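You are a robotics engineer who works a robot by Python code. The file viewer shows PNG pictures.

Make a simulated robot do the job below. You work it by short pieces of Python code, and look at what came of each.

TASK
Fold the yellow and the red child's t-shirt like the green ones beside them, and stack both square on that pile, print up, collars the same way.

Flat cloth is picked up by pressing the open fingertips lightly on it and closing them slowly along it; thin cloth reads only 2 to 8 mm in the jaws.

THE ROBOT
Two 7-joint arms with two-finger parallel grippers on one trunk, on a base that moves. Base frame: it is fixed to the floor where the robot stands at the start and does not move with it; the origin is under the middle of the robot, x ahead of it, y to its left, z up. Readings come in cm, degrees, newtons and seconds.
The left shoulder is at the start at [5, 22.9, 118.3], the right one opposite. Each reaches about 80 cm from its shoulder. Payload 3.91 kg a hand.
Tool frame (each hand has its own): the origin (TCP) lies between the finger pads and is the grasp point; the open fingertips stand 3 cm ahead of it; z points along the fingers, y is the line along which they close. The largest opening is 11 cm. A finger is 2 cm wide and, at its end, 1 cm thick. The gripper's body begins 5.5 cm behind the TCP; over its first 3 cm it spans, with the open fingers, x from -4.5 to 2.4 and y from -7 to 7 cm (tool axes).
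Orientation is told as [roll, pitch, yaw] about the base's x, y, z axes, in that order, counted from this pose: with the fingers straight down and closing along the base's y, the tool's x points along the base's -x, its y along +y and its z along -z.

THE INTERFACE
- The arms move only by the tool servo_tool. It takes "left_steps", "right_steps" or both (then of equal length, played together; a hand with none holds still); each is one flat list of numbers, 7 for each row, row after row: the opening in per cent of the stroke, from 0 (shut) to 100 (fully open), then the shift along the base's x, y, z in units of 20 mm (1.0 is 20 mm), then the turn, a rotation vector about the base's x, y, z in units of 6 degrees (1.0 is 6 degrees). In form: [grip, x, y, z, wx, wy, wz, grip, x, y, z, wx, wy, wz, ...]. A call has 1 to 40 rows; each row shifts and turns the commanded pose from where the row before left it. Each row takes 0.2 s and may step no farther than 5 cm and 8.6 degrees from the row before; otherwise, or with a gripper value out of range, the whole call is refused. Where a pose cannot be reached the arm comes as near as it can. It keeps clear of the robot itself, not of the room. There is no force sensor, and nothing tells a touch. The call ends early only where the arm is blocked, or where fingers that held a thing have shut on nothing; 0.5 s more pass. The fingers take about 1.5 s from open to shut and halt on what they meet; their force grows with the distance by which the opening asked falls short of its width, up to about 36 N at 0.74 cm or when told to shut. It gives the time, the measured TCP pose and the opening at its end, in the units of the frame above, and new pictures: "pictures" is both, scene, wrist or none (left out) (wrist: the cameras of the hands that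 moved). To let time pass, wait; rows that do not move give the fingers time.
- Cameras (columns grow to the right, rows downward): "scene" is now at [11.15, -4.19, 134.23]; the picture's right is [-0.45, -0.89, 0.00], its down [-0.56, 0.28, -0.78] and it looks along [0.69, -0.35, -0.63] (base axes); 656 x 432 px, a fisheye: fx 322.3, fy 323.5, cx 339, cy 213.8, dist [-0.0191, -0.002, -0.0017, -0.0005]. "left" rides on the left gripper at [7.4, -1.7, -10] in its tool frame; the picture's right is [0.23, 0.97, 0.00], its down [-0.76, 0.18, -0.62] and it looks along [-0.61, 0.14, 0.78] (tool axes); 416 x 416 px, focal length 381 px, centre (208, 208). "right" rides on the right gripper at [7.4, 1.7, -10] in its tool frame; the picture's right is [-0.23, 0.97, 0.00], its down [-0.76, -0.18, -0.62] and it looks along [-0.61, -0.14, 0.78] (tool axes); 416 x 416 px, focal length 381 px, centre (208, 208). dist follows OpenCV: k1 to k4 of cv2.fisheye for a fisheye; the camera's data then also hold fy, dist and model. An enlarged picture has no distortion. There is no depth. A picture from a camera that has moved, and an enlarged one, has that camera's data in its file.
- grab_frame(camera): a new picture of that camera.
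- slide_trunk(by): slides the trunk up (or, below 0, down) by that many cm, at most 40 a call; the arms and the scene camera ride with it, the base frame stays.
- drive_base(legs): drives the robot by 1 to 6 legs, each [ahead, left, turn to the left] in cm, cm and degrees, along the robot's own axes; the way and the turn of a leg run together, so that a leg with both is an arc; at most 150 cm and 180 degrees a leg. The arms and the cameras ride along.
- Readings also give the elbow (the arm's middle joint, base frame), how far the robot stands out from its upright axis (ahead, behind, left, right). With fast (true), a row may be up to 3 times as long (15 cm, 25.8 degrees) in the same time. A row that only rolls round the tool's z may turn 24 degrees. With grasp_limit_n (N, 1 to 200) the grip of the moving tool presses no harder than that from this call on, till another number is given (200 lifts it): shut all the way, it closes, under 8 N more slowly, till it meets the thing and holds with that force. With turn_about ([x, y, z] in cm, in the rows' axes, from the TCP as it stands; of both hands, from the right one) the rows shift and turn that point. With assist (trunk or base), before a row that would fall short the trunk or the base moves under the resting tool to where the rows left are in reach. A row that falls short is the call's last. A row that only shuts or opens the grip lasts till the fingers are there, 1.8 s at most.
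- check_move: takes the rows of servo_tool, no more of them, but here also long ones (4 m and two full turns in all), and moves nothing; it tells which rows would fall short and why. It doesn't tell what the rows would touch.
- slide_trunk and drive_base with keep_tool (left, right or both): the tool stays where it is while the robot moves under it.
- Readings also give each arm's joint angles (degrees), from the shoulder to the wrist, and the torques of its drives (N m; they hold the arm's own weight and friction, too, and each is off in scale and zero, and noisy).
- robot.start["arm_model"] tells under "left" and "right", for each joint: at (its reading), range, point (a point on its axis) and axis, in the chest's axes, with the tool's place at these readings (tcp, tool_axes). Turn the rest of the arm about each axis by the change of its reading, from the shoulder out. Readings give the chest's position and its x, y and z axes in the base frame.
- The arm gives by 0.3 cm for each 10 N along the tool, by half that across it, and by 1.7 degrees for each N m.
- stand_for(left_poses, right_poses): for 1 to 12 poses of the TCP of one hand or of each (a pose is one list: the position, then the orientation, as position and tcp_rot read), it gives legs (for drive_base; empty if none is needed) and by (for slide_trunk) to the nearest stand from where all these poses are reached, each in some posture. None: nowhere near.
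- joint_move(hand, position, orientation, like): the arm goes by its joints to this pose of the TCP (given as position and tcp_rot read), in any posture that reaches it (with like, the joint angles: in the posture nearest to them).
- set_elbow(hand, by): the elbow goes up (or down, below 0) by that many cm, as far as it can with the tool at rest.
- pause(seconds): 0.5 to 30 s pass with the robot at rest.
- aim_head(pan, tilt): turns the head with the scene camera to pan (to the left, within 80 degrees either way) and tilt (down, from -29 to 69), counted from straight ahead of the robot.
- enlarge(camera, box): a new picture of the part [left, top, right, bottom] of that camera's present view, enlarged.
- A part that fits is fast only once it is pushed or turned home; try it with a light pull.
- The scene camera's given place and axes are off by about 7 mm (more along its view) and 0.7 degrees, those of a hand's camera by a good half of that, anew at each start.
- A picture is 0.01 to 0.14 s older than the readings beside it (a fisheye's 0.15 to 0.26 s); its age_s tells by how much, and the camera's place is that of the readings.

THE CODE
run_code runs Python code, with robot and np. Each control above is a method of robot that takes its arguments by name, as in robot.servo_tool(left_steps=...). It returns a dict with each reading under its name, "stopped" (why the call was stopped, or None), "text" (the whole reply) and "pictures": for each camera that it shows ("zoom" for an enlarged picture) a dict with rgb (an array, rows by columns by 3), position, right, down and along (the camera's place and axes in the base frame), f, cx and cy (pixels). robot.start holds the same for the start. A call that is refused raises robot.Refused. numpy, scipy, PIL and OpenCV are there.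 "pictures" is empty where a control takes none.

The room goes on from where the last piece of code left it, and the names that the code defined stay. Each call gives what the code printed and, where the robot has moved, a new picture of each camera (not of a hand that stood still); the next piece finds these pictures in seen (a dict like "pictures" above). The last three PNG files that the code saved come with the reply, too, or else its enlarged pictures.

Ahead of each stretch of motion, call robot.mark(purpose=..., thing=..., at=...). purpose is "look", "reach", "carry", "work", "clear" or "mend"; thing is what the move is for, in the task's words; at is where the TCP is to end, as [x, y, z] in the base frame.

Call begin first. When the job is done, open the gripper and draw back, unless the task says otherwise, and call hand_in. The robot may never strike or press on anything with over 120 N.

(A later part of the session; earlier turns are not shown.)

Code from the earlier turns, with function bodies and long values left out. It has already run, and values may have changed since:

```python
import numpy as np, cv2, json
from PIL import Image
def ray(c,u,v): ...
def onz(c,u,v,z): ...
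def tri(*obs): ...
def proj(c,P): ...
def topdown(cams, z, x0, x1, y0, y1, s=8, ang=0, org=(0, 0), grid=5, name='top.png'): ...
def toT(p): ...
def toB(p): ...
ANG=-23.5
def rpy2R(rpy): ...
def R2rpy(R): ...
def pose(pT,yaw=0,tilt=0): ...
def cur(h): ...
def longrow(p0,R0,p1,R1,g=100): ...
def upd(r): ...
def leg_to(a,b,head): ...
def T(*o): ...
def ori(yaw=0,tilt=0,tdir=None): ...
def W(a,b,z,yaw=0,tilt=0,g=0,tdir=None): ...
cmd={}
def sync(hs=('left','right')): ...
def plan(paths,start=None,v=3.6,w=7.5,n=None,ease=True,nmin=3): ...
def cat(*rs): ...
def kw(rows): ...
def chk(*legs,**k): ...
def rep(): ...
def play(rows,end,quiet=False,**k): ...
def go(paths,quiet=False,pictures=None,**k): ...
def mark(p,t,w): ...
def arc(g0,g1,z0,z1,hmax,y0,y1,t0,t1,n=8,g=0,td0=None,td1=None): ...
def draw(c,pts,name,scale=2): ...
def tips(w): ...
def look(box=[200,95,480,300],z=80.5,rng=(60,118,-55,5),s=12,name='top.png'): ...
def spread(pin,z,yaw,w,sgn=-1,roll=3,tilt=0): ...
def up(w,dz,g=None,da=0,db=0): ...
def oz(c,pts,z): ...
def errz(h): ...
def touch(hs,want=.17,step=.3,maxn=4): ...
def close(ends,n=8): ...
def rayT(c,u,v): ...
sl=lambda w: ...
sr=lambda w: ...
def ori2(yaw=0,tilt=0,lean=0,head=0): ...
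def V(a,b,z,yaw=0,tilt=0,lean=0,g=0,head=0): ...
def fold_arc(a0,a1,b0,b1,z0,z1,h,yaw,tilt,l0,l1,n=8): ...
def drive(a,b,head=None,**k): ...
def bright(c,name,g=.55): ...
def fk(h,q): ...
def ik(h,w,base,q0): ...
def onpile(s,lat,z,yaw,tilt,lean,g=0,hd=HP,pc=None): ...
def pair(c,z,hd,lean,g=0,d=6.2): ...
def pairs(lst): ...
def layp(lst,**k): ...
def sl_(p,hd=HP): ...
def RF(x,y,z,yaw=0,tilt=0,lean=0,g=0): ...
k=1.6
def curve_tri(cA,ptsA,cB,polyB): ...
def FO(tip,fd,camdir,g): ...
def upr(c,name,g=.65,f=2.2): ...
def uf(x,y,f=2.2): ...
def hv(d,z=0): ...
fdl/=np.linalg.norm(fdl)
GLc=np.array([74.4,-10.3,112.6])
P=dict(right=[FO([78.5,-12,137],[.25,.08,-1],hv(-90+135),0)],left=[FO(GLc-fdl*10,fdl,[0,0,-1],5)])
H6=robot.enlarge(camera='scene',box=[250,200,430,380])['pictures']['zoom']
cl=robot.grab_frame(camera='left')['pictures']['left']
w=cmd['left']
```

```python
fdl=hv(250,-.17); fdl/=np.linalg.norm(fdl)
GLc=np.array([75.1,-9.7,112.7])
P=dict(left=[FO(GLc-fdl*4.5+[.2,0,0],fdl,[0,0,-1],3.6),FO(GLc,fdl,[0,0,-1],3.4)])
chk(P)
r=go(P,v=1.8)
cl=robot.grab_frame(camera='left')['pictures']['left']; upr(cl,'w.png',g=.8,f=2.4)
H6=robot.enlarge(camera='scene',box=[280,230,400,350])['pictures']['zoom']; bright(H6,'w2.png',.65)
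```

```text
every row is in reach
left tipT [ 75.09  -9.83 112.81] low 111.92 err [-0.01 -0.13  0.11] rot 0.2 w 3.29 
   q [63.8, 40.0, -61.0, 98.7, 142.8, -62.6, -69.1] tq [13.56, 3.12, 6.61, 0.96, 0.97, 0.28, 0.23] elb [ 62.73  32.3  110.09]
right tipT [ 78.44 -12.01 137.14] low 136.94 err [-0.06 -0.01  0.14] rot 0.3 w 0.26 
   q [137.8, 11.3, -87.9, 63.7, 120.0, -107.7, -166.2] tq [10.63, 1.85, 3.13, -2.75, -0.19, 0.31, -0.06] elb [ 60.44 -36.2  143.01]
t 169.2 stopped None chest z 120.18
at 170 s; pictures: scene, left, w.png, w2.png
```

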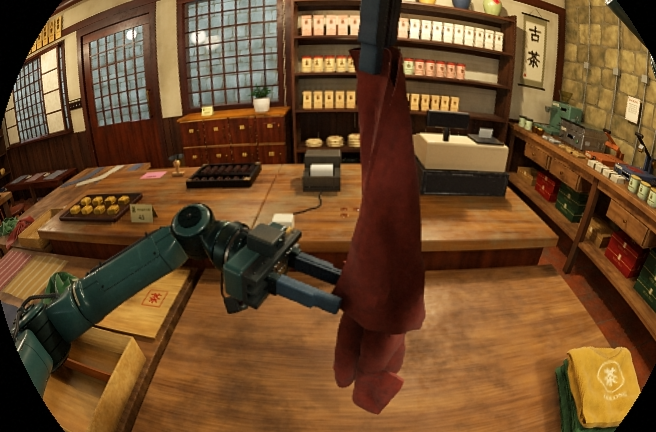

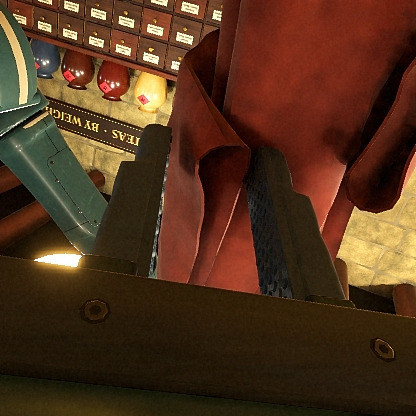

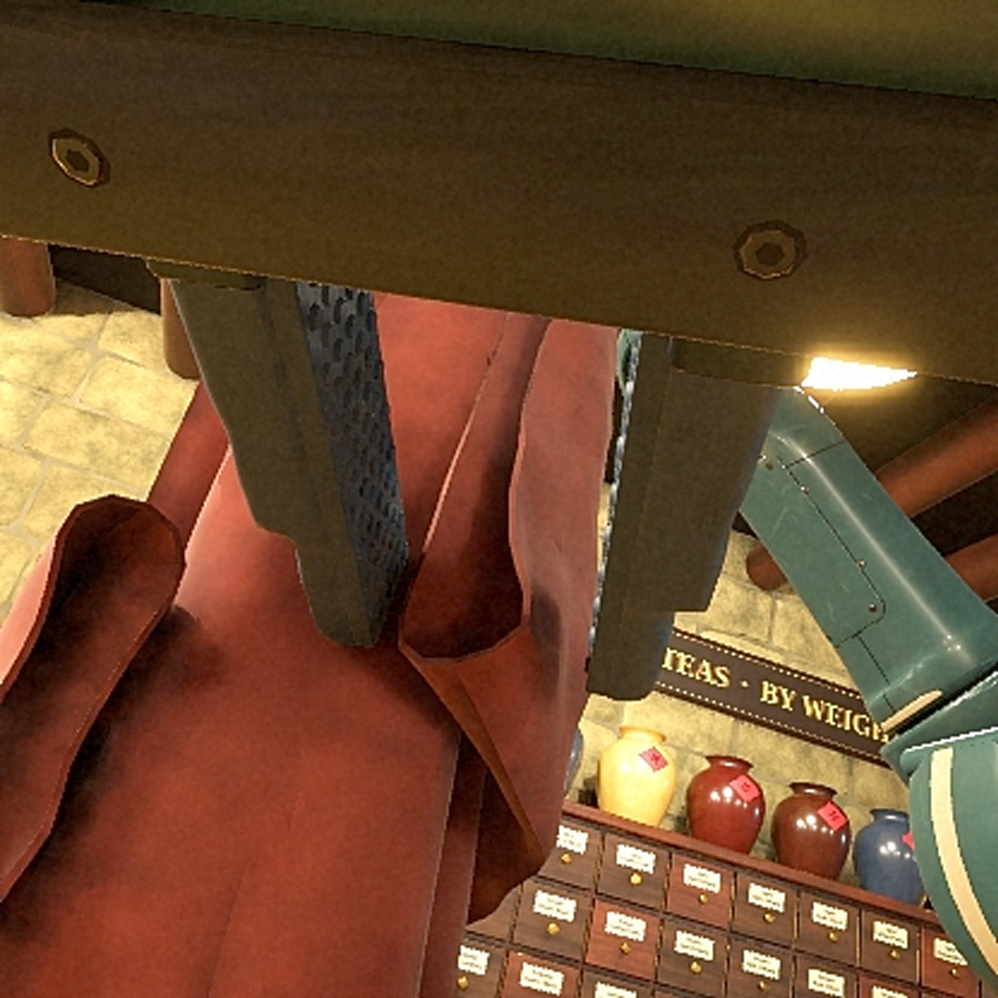

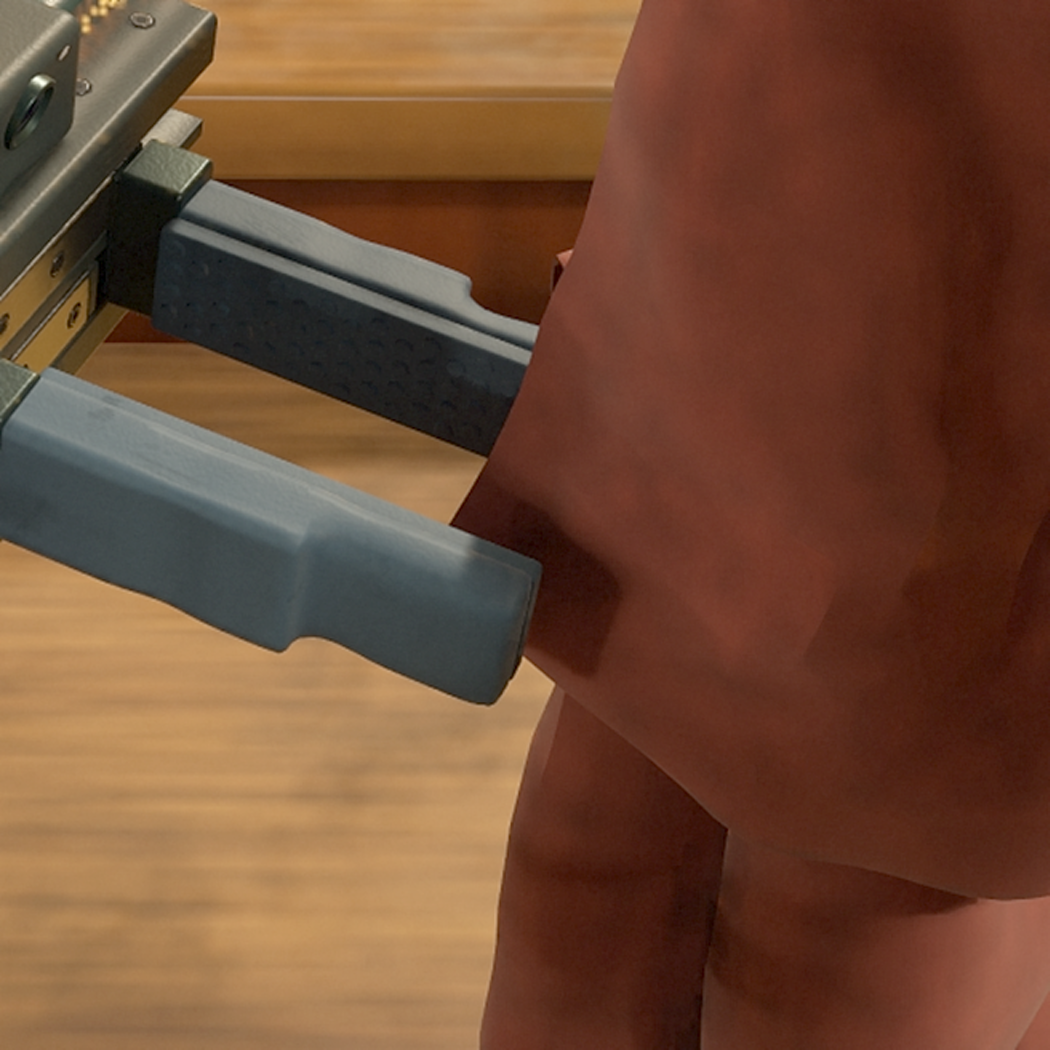

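```python
G3=GLc+fdl*.9+[0,0,.2]
r1,e1=plan(dict(left=[FO(G3,fdl,[0,0,-1],3.0)]),n=2,ease=False)
r2,e2=plan(dict(left=[FO(G3,fdl,[0,0,-1],0)]),start=e1,n=4,ease=False)
r2={h:np.vstack([x,np.zeros((2,7))]) for h,x in r2.items()}
r=play(cat(r1,r2),e2)
def Vt(a,b,z,yaw=0,tilt=0,lean=0,g=0,head=0): return (toB([a,b,z]),ori2(yaw,tilt,lean,head),g)
SP=dict(left=[Vt(72,-4,114.5,0,68,0,0,-85),Vt(70.5,2,120,0,50,3,0,-52),Vt(71,6.5,126,0,32,8,0,-22),Vt(71.8,9,130,0,20,12,0,-3)],
        right=[Vt(82,-10,136.5,180,15,0,0,25),Vt(87,-6,135,180,20,12,0,5),Vt(92.5,1,132.5,180,26,26,0,-5),Vt(96.3,7,130,180,30,38,0,-3)])
print([round(np.linalg.norm(a[0]-b[0]),1) for a,b in zip(SP['left'],SP['right'])],np.linalg.norm(cmd['left'][0]-cmd['right'][0]))
chk(SP)
```

```text
left tipT [ 74.79 -10.7  112.85] low 111.96 err [-0.   -0.16  0.1 ] rot 0.2 w 0.26 
   q [63.9, 39.1, -61.2, 99.2, 142.0, -61.4, -68.3] tq [13.77, 2.33, 6.48, 0.94, 0.92, 0.34, 0.22] elb [ 63.04  31.87 110.  ]
right tipT [ 78.44 -12.   137.13] low 136.93 err [-0.06  0.    0.13] rot 0.3 w 0.26 
   q [137.8, 11.3, -87.9, 63.7, 120.0, -107.7, -166.2] tq [10.36, 2.16, 3.1, -3.0, -0.15, 0.29, -0.04] elb [ 60.44 -36.2  143.01]
t 174.3 stopped None chest z 120.18
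[np.float64(24.9), np.float64(23.7), np.float64(23.1), np.float64(24.6)] 24.575771558988155
every row is in reach
at 174 s; pictures: scene, left
```

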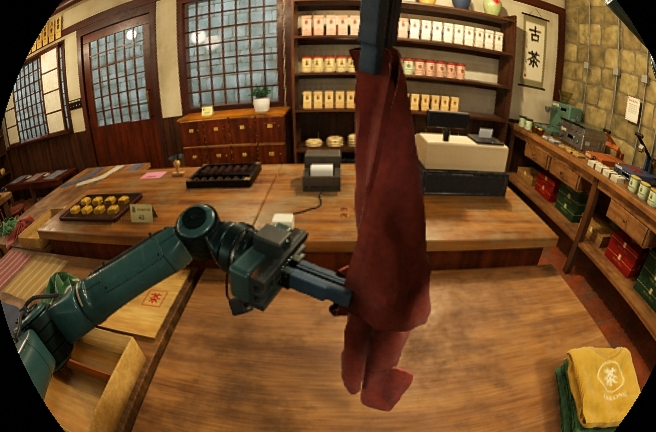

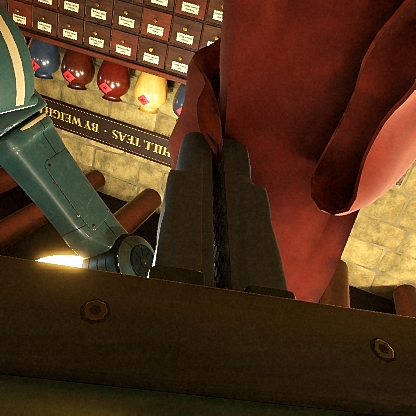

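```python
mark('work','red t-shirt',SP['right'][-1])
r=go(SP,v=2.8,w=7)
H6=robot.enlarge(camera='scene',box=[90,60,380,400])['pictures']['zoom']; bright(H6,'w2.png',.65)
```

```text
left tipT [ 71.81   8.92 130.11] low 129.8 err [ 0.01 -0.08  0.11] rot 0.3 w 0.26 
   q [142.5, 39.7, -91.5, 107.3, 115.0, -109.9, 62.1] tq [8.98, -0.15, 4.5, -4.34, -0.26, -0.04, 0.19] elb [ 55.38  31.92 140.22]
right tipT [ 96.19   7.01 130.1 ] low 129.74 err [-0.11  0.01  0.1 ] rot 0.3 w 0.26 
   q [122.0, -8.0, -97.2, 42.6, 112.7, -59.1, -112.9] tq [13.99, 4.99, 3.04, -2.58, -0.17, 0.98, 0.04] elb [ 65.86 -25.8  136.2 ]
t 179.1 stopped None chest z 120.34
at 179 s; pictures: scene, right, left, w2.png
```

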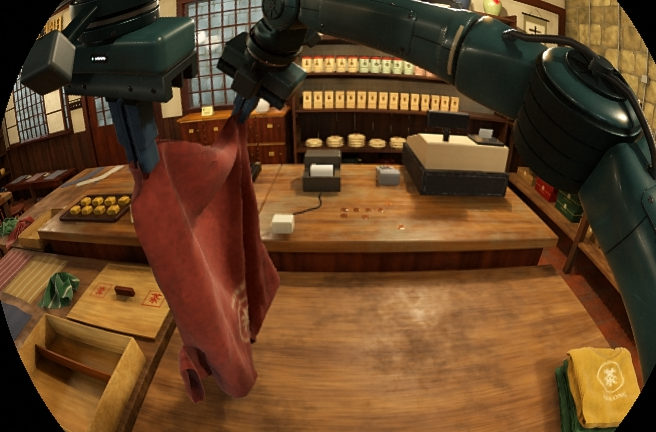

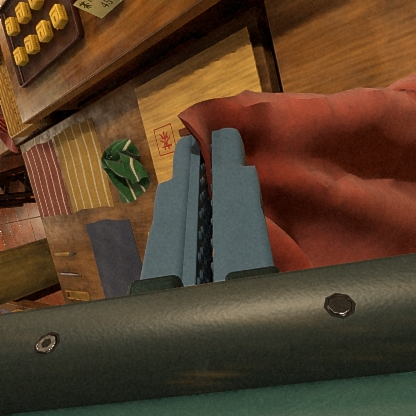

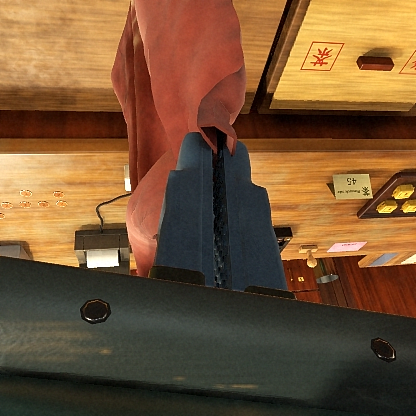

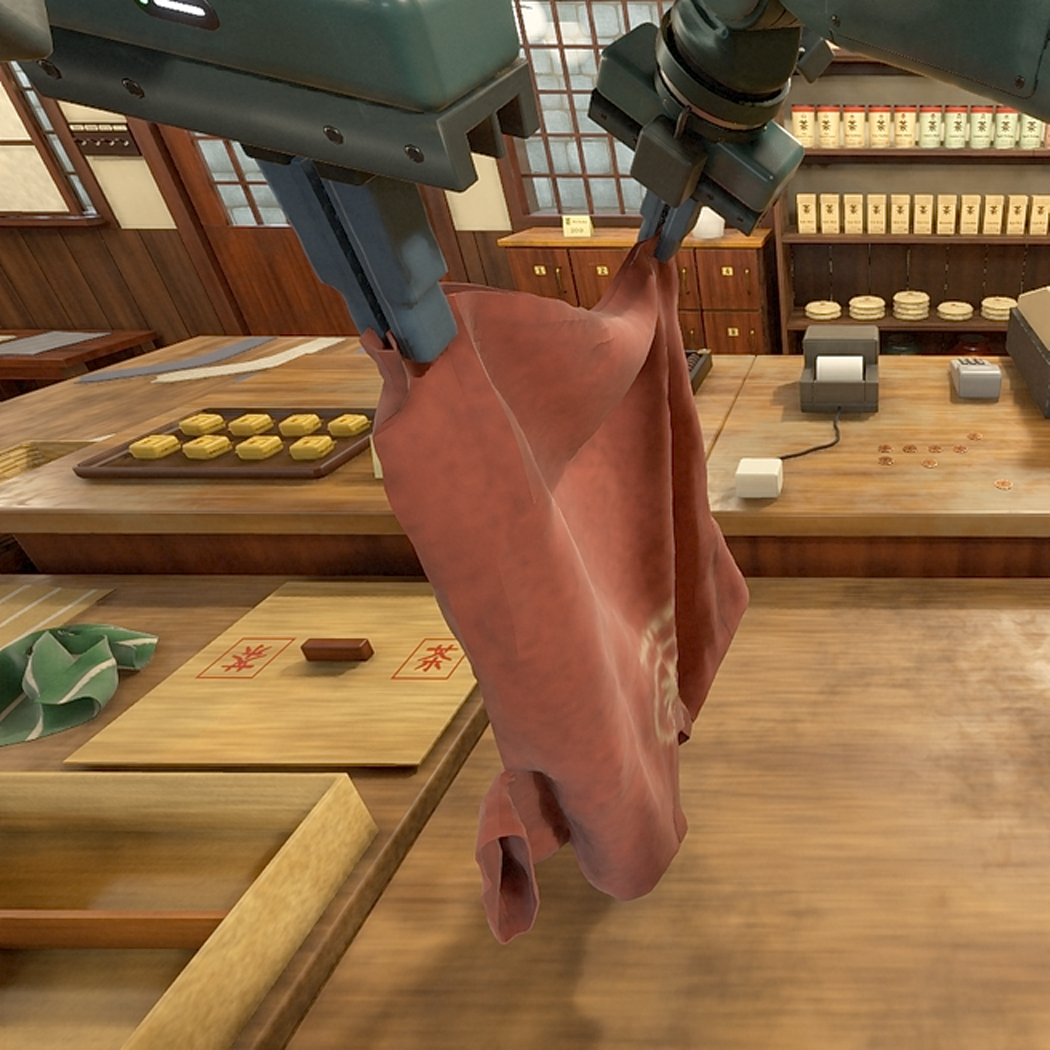

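```python
for pt in [(505,943),(630,898),(685,742),(748,598),(600,312)]:
    p,d=rayT(H6,pt[0]/k,pt[1]/k); print(pt,[(p+d*(a-p[0])/d[0]).round(1).tolist() for a in (70,76,82,88,94,100)])
P=dict(left=[Vt(70.7,9,125,0,15,14,0,-2)],right=[Vt(97.3,8,125,180,30,38,0,-2)])
chk(P)
r=go(P,v=1.6)
H6=robot.enlarge(camera='scene',box=[90,90,380,430])['pictures']['zoom']; bright(H6,'w2.png',.65)
```

```text
(505, 943) [[70.0, 14.1, 91.6], [76.0, 20.3, 79.1], [82.0, 26.6, 66.6], [88.0, 32.8, 54.1], [94.0, 39.1, 41.6], [100.0, 45.3, 29.1]]
(630, 898) [[70.0, 5.3, 96.6], [76.0, 9.2, 85.4], [82.0, 13.1, 74.2], [88.0, 17.0, 63.0], [94.0, 20.9, 51.9], [100.0, 24.8, 40.7]]
(685, 742) [[70.0, 0.2, 110.2], [76.0, 2.8, 102.7], [82.0, 5.3, 95.2], [88.0, 7.8, 87.7], [94.0, 10.3, 80.2], [100.0, 12.9, 72.7]]
(748, 598) [[70.0, -3.7, 119.3], [76.0, -2.3, 114.3], [82.0, -0.8, 109.3], [88.0, 0.7, 104.2], [94.0, 2.1, 99.2], [100.0, 3.6, 94.1]]
(600, 312) [[70.0, 0.2, 131.9], [76.0, 2.7, 130.2], [82.0, 5.3, 128.6], [88.0, 7.8, 126.9], [94.0, 10.3, 125.2], [100.0, 12.9, 123.6]]
every row is in reach
left tipT [ 70.64   8.87 125.06] low 124.83 err [-0.06 -0.13  0.06] rot 0.3 w 0.26 
   q [142.2, 39.7, -97.5, 113.6, 117.6, -106.2, 66.5] tq [9.19, -0.92, 4.3, -4.73, -0.13, -0.1, 0.25] elb [ 55.65  32.05 139.92]
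right tipT [ 97.24   8.   125.09] low 124.74 err [-0.06 -0.    0.09] rot 0.0 w 0.26 
   q [117.1, -7.6, -98.4, 46.1, 109.4, -53.8, -111.4] tq [13.83, 3.39, 3.58, -2.95, -0.12, 0.89, -0.03] elb [ 67.17 -26.07 133.88]
t 183.3 stopped None chest z 120.29
at 183 s; pictures: scene, right, left, w2.png
```

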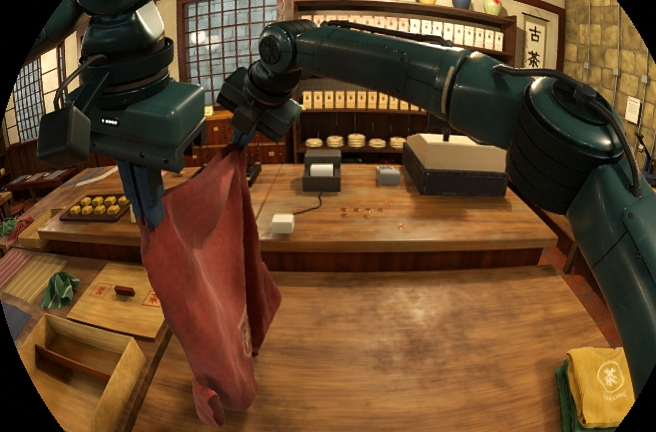

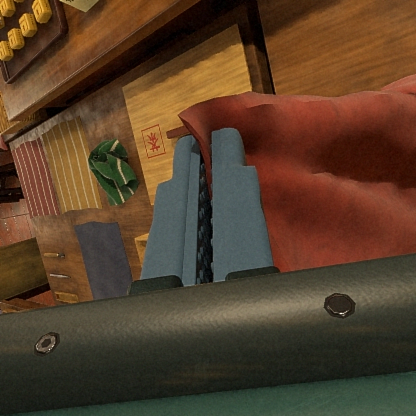

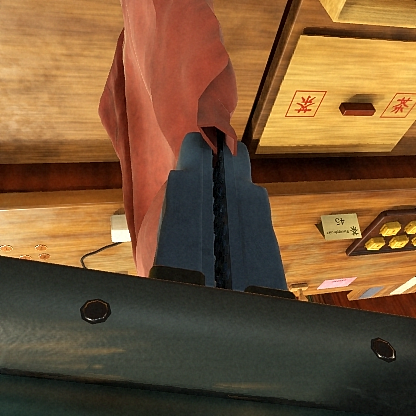

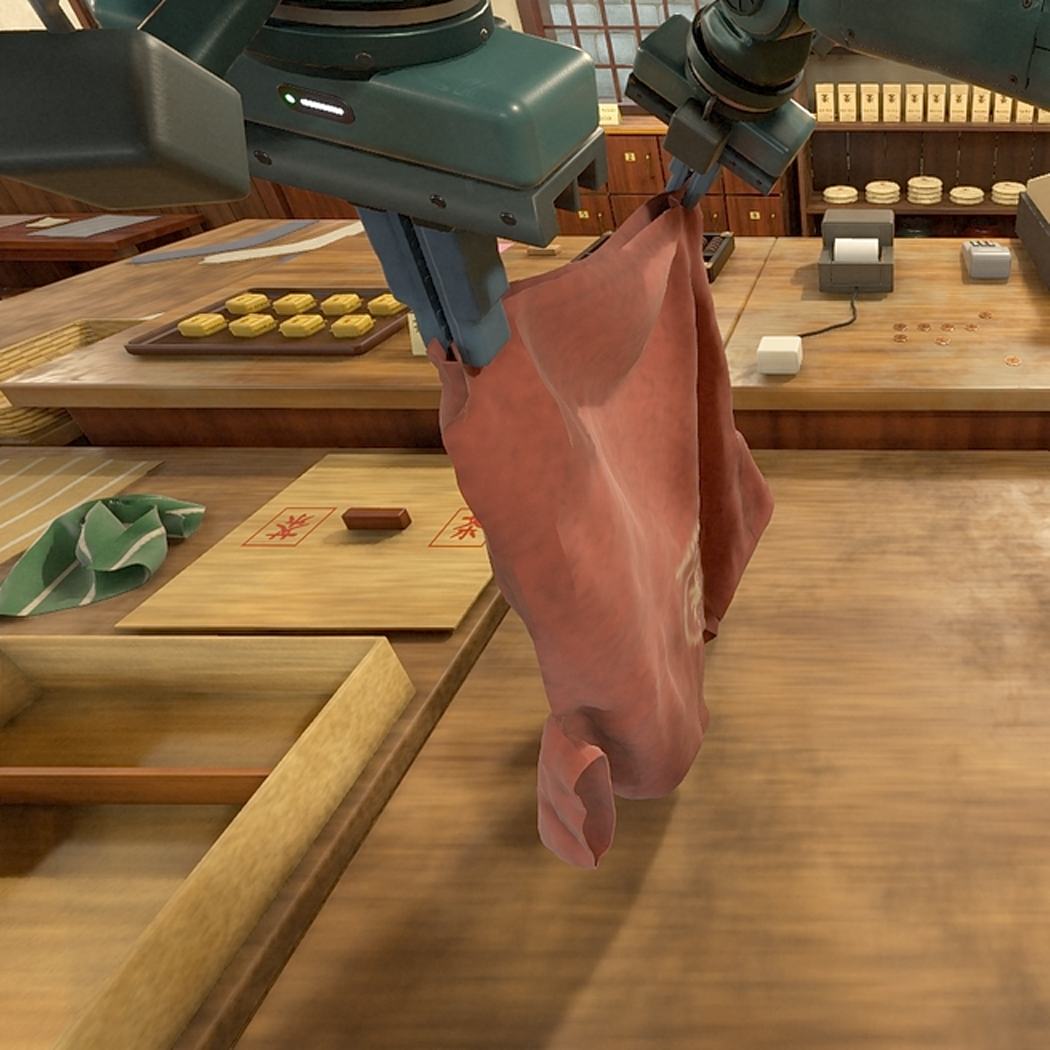

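```python
cl=robot.grab_frame(camera='left')['pictures']['left']
Wl=robot.enlarge(camera='left',box=[60,0,280,260])['pictures']['zoom']; upr(Wl,'w.png',g=.9)
H7=robot.enlarge(camera='scene',box=[190,230,310,432])['pictures']['zoom']; bright(H7,'w2.png',.6)
print(T((H6,775/k,503/k),(cl,98,110)))
print(T((H6,740/k,432/k),(cl,122,165)))
print(T((H6,712/k,638/k),(cl,124,28)))
```

```text
(array([102.29,   4.05,  86.96]), [0.26, 0.26])
(array([104.88,   7.42,  95.6 ]), [0.2, 0.2])
(array([91.51,  8.9 , 79.73]), [0.88, 0.88])
at 184 s; pictures: w.png, w2.png
```

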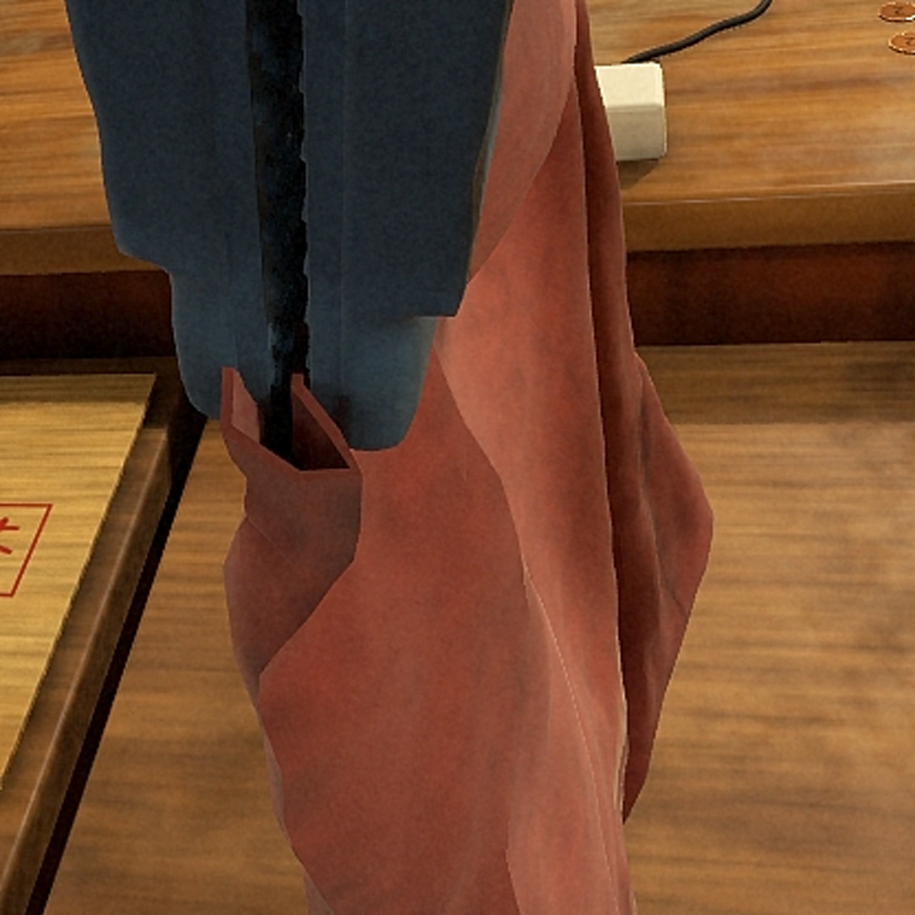

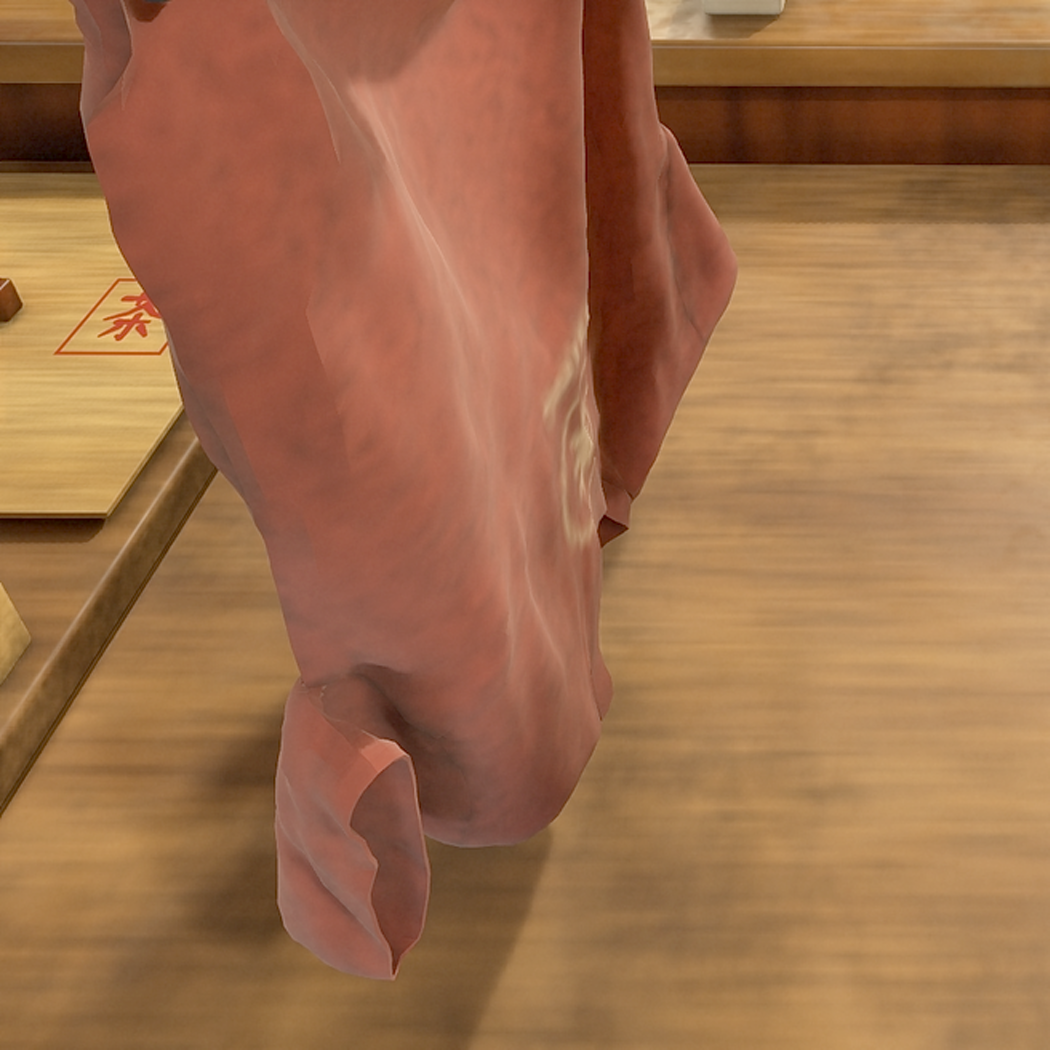

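```python
def hem2(b,z,ll,lr,g=0,sep=26.8,ac=84): return Vt(ac-sep/2,b,z,0,12,ll,g),Vt(ac+sep/2,b,z,180,30,lr,g)
def hems(lst):
    ps=[hem2(*x) for x in lst]; return dict(left=[p[0] for p in ps],right=[p[1] for p in ps])
P=hems([(4,121.5,16,38),(-5,115,20,40),(-15,106.5,22,42)])
chk(P)
mark('carry','red t-shirt',hem2(-41,84,25,48)[1])
r=go(P,v=3.2)
r=upd(robot.aim_head(pan=0,tilt=55))
H6=robot.enlarge(camera='scene',box=[170,40,440,310])['pictures']['zoom']; bright(H6,'w2.png',.75)
```

```text
every row is in reach
left tipT [ 70.55 -15.14 106.55] low 106.37 err [-0.05 -0.14  0.05] rot 0.4 w 0.26 
   q [123.9, -12.6, -107.1, 91.0, 113.8, -90.9, 91.4] tq [12.1, 6.52, 5.1, -3.6, -0.03, -0.3, 0.27] elb [ 65.07   5.06 136.5 ]
right tipT [ 97.35 -15.05 106.66] low 106.33 err [-0.05 -0.05  0.16] rot 0.1 w 0.26 
   q [103.5, 36.1, -108.9, 88.0, 102.0, -29.8, -119.6] tq [13.26, -1.24, 6.22, -1.37, 0.04, 0.96, -0.06] elb [ 65.44 -48.88 125.79]
t 186.7 stopped None chest z 120.3
at 188 s; pictures: scene, right, left, w2.png
```

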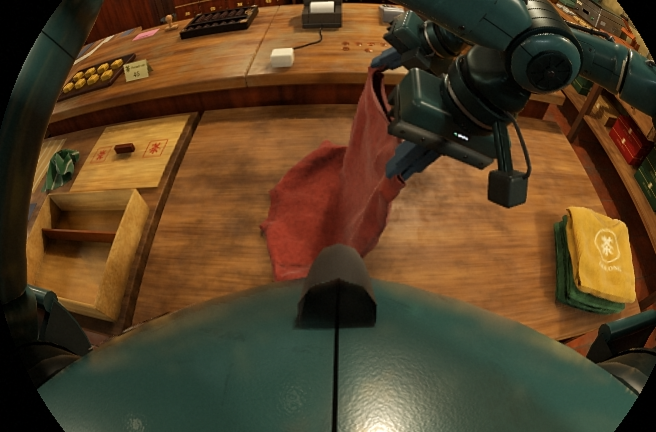

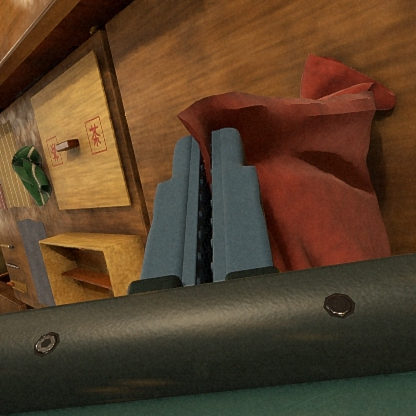

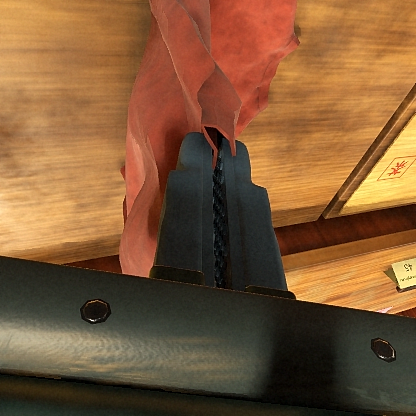

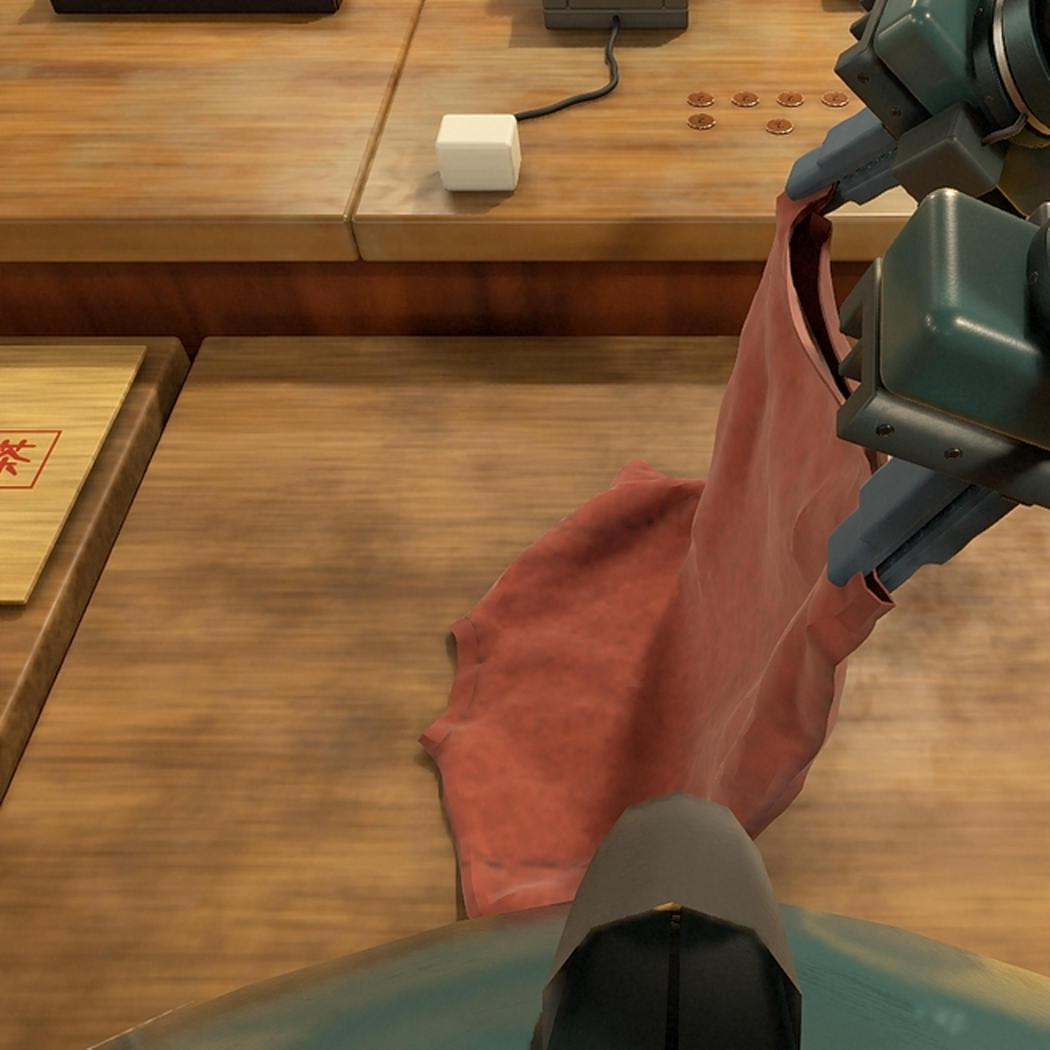

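```python
keep=dict(cmd)
drive(36.0,-27.5,keep_tool='both'); rep()
P=hems([(-26,96.5,24,44),(-35,88.5,26,46),(-41,83.3,28,46)])
chk(P)
```

```text
base [ 36.02 -28.74] -24.0 None
left tipT [ 70.61 -15.91 106.59] low 106.42 err [0. 0. 0.] rot 0.0 w 0.26 
   q [130.3, 20.6, -114.3, 125.8, 106.6, -86.2, 91.3] tq [10.68, 2.61, 4.23, -3.58, -0.02, -0.41, 0.18] elb [ 64.57   3.43 138.9 ]
right tipT [ 97.33 -15.88 106.57] low 106.24 err [0. 0. 0.] rot 0.0 w 0.26 
   q [105.7, 6.7, -112.9, 75.2, 89.0, -27.1, -90.7] tq [14.07, 2.03, 5.19, -2.3, -0.19, 0.87, -0.03] elb [ 70.98 -53.43 127.99]
t 192.8 stopped None chest z 120.33
left hand would fall short: row 3 (row 3: joint 2 at its end (1 is at the shoulder); short by 1.9 cm and 0.0 degrees; no clear posture reaches the last pose from here; it does with the base -7.1 cm ahead and -7.1 to the left; it does with the tool turned by [-13.0, 7.0, -3.0] degrees about the base axes; with assist the robot looks for a place from which the rows are in reach)
at 193 s; pictures: scene, right, left
```

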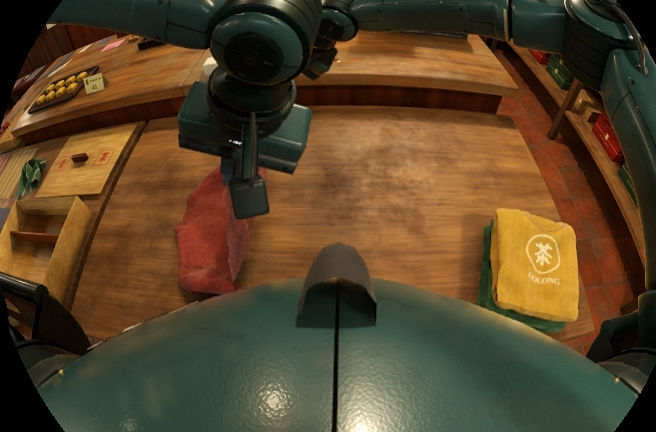

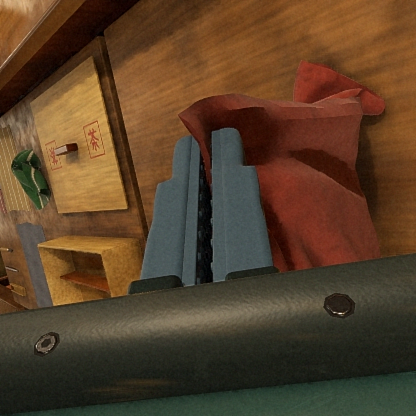

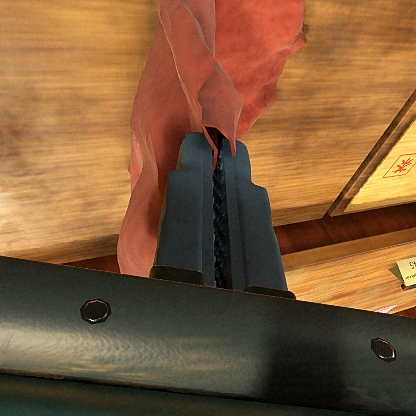

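```python
P=hems([(-26,96.5,22,43),(-34.5,88.5,22,43),(-39.8,82.8,22,42)])
chk(P)
r=go(P,v=2.8)
c=look(box=[170,90,470,320],rng=(56,114,-48,12),s=14)
```

```text
every row is in reach
left tipT [ 70.56 -39.76  82.79] low 82.61 err [-0.04  0.04 -0.01] rot 0.2 w 0.26 
   q [78.0, -23.7, -113.9, 71.0, 76.5, -92.0, 97.7] tq [12.45, -0.36, 5.27, -0.37, 0.01, -0.27, 0.28] elb [ 68.12 -19.99 113.79]
right tipT [ 97.35 -39.87  82.79] low 82.46 err [-0.05 -0.07 -0.01] rot 0.4 w 0.26 
   q [70.0, 36.6, -102.5, 74.1, 105.6, -13.9, -148.8] tq [13.35, 1.08, 4.73, 1.38, 0.02, 0.88, 0.03] elb [ 65.14 -68.51 111.11]
t 196.4 stopped None chest z 120.41
at 196 s; pictures: scene, right, left, top.png
```

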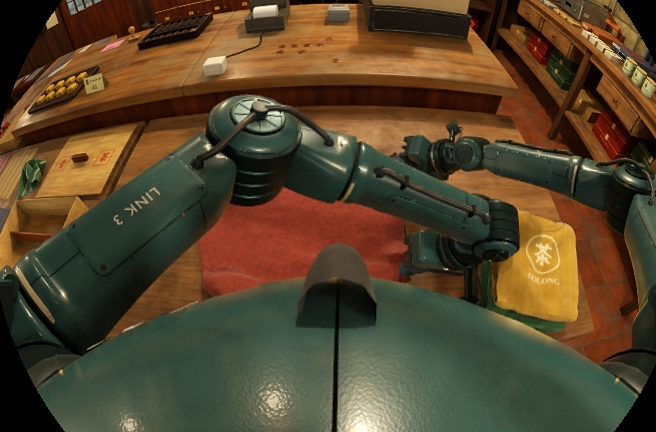

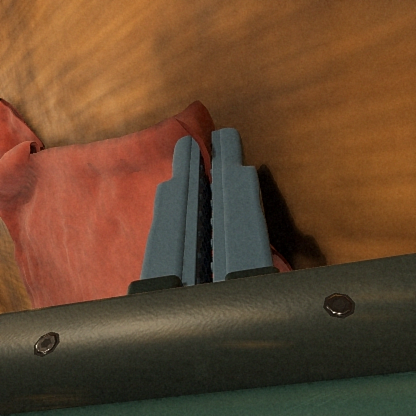

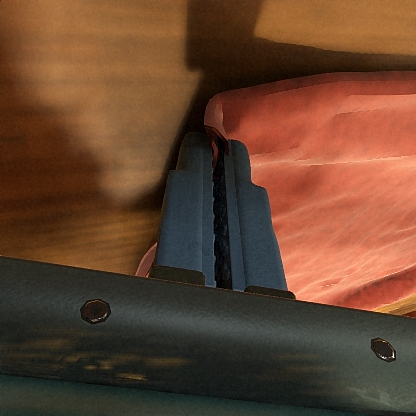

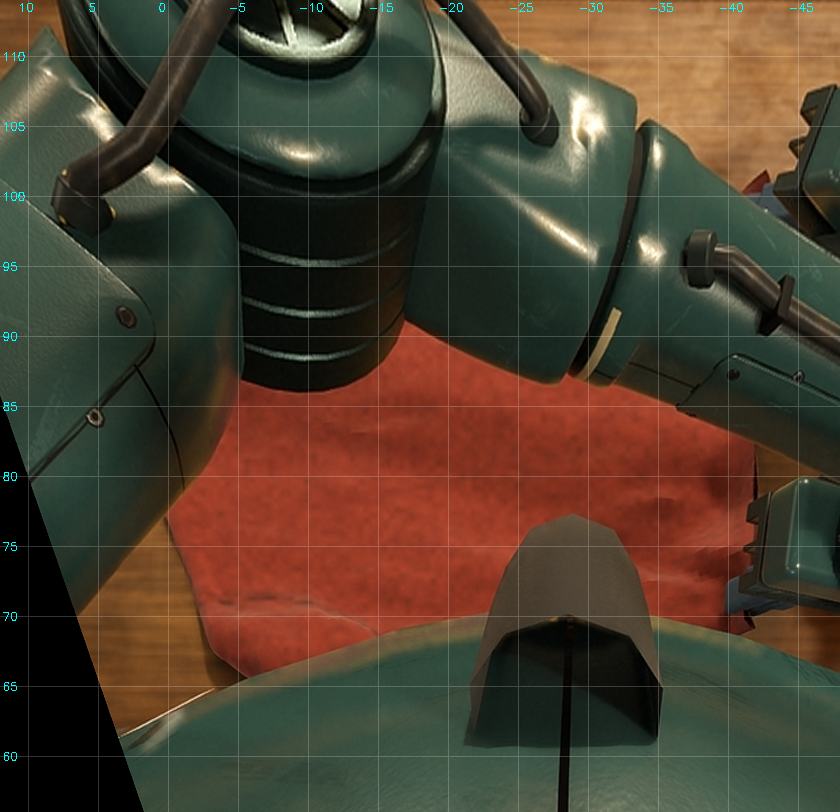

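```python
P1=dict(left=[Vt(70.6,-40.6,82.4,0,12,18,2.8)],right=[Vt(97.4,-40.8,82.8,180,30,42,2.8)])
P2=dict(left=[Vt(70.4,-44.2,82.6,0,12,6,3),Vt(68,-42,89,-15,8,0,3.5),Vt(63,-20,95,-60,0,0,4),Vt(62,-7,94,-90,0,-5,4)],
        right=[Vt(97.3,-44.8,83.6,180,28,36,3),Vt(93,-48,91,165,22,22,3.5),Vt(82,-48,97,120,10,12,4),Vt(71,-43,97,90,0,10,4)])
chk(P1,P2)
```

```text
left hand would fall short: row 5 (row 5: joint 4 at its end (1 is at the shoulder); short by 6.7 cm and 16.0 degrees; the last pose is in reach with the trunk moved by 5.0 cm; with assist the robot looks for a place from which the rows are in reach)
at 196 s; pictures: scene
```

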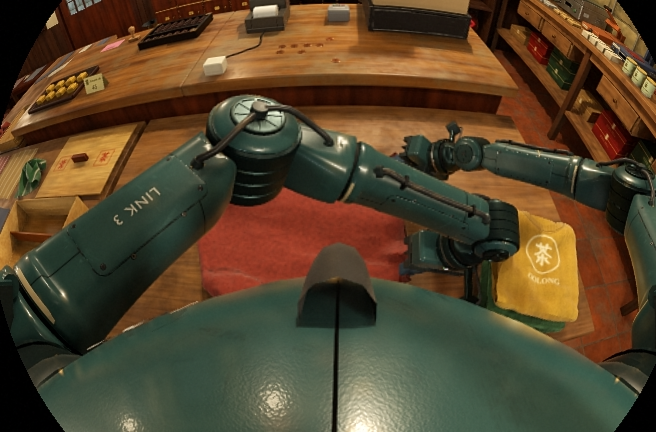

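```python
P2['left'][2]=Vt(65,-22,91.5,-60,0,0,4);P2['left'][3]=Vt(62.5,-6,89,-90,-3,-8,4)
chk(P1,P2)
mark('clear','red t-shirt',P2['left'][-1])
r1,e1=plan(P1,n=4,ease=False); r2,e2=plan(P2,start=e1,v=3.2)
r=play(cat(r1,r2),e2)
c=look(box=[170,90,470,320],rng=(56,114,-48,12),s=16)
```

```text
every row is in reach
left tipT [62.44 -5.97 89.  ] low 88.88 err [-0.06  0.03  0.  ] rot 0.2 w 3.89 
   q [90.3, 73.5, -115.4, 140.6, 75.9, -67.8, -21.6] tq [7.31, 1.02, 4.39, 1.07, 0.14, 0.02, 0.27] elb [ 52.12  23.55 119.51]
right tipT [ 70.93 -43.05  97.02] low 96.87 err [-0.07 -0.05  0.02] rot 0.3 w 4.0 
   q [111.5, 49.2, -117.8, 127.9, 97.5, -63.4, -17.2] tq [9.03, -1.53, 4.57, -0.53, 0.19, 0.23, -0.06] elb [ 61.16 -73.95 127.39]
t 201.2 stopped None chest z 120.36
at 201 s; pictures: scene, right, left, top.png
```

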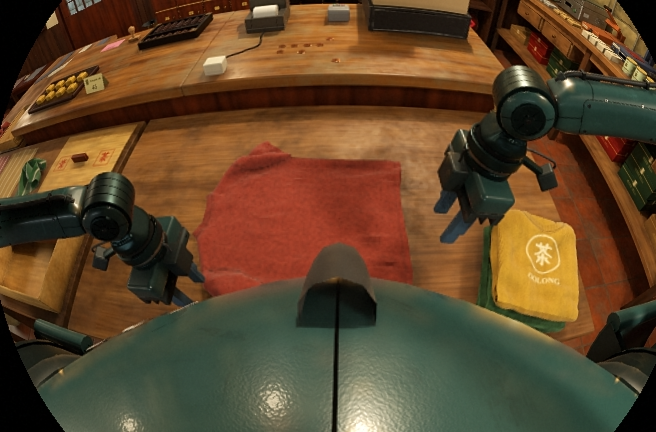

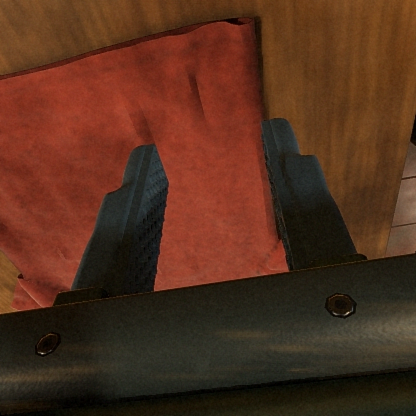

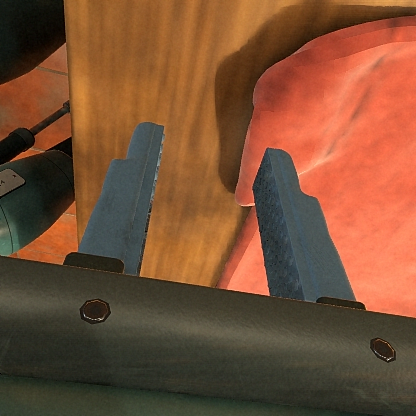

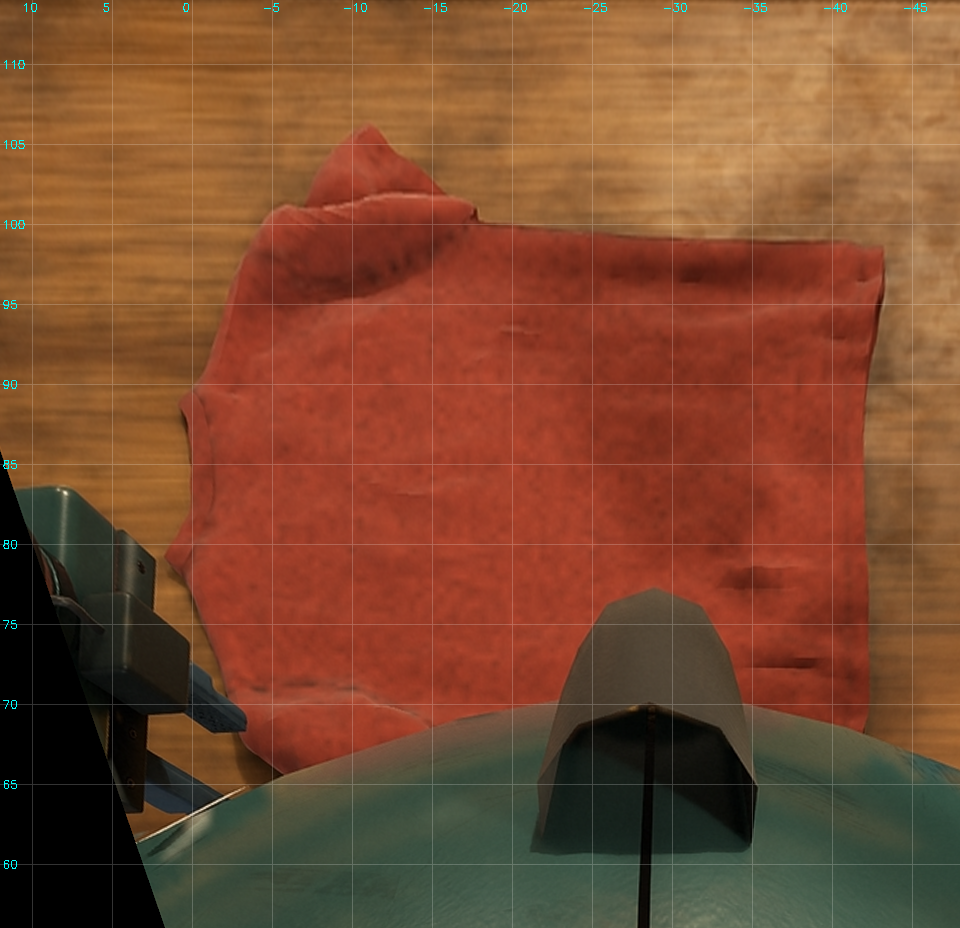

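```python
cl,cr=seen['left'],seen['right']
a=topdown([cl],81,55,80,-24,4,s=22,ang=ANG,name=None,grid=2)
b=topdown([cr],80.8,55,80,-48,-12,s=22,ang=ANG,name=None,grid=2)
Image.fromarray((255*(np.hstack([a,b])/255.)**.8).astype(np.uint8)).save('w.png')
Wl=robot.enlarge(camera='left',box=[170,0,416,300])['pictures']['zoom']; bright(Wl,'w2.png',1.2)
F1=robot.enlarge(camera='scene',box=[215,125,305,205])['pictures']['zoom']; bright(F1,'w3.png',.8)
```

```text
at 201 s; pictures: w.png, w2.png, w3.png
```

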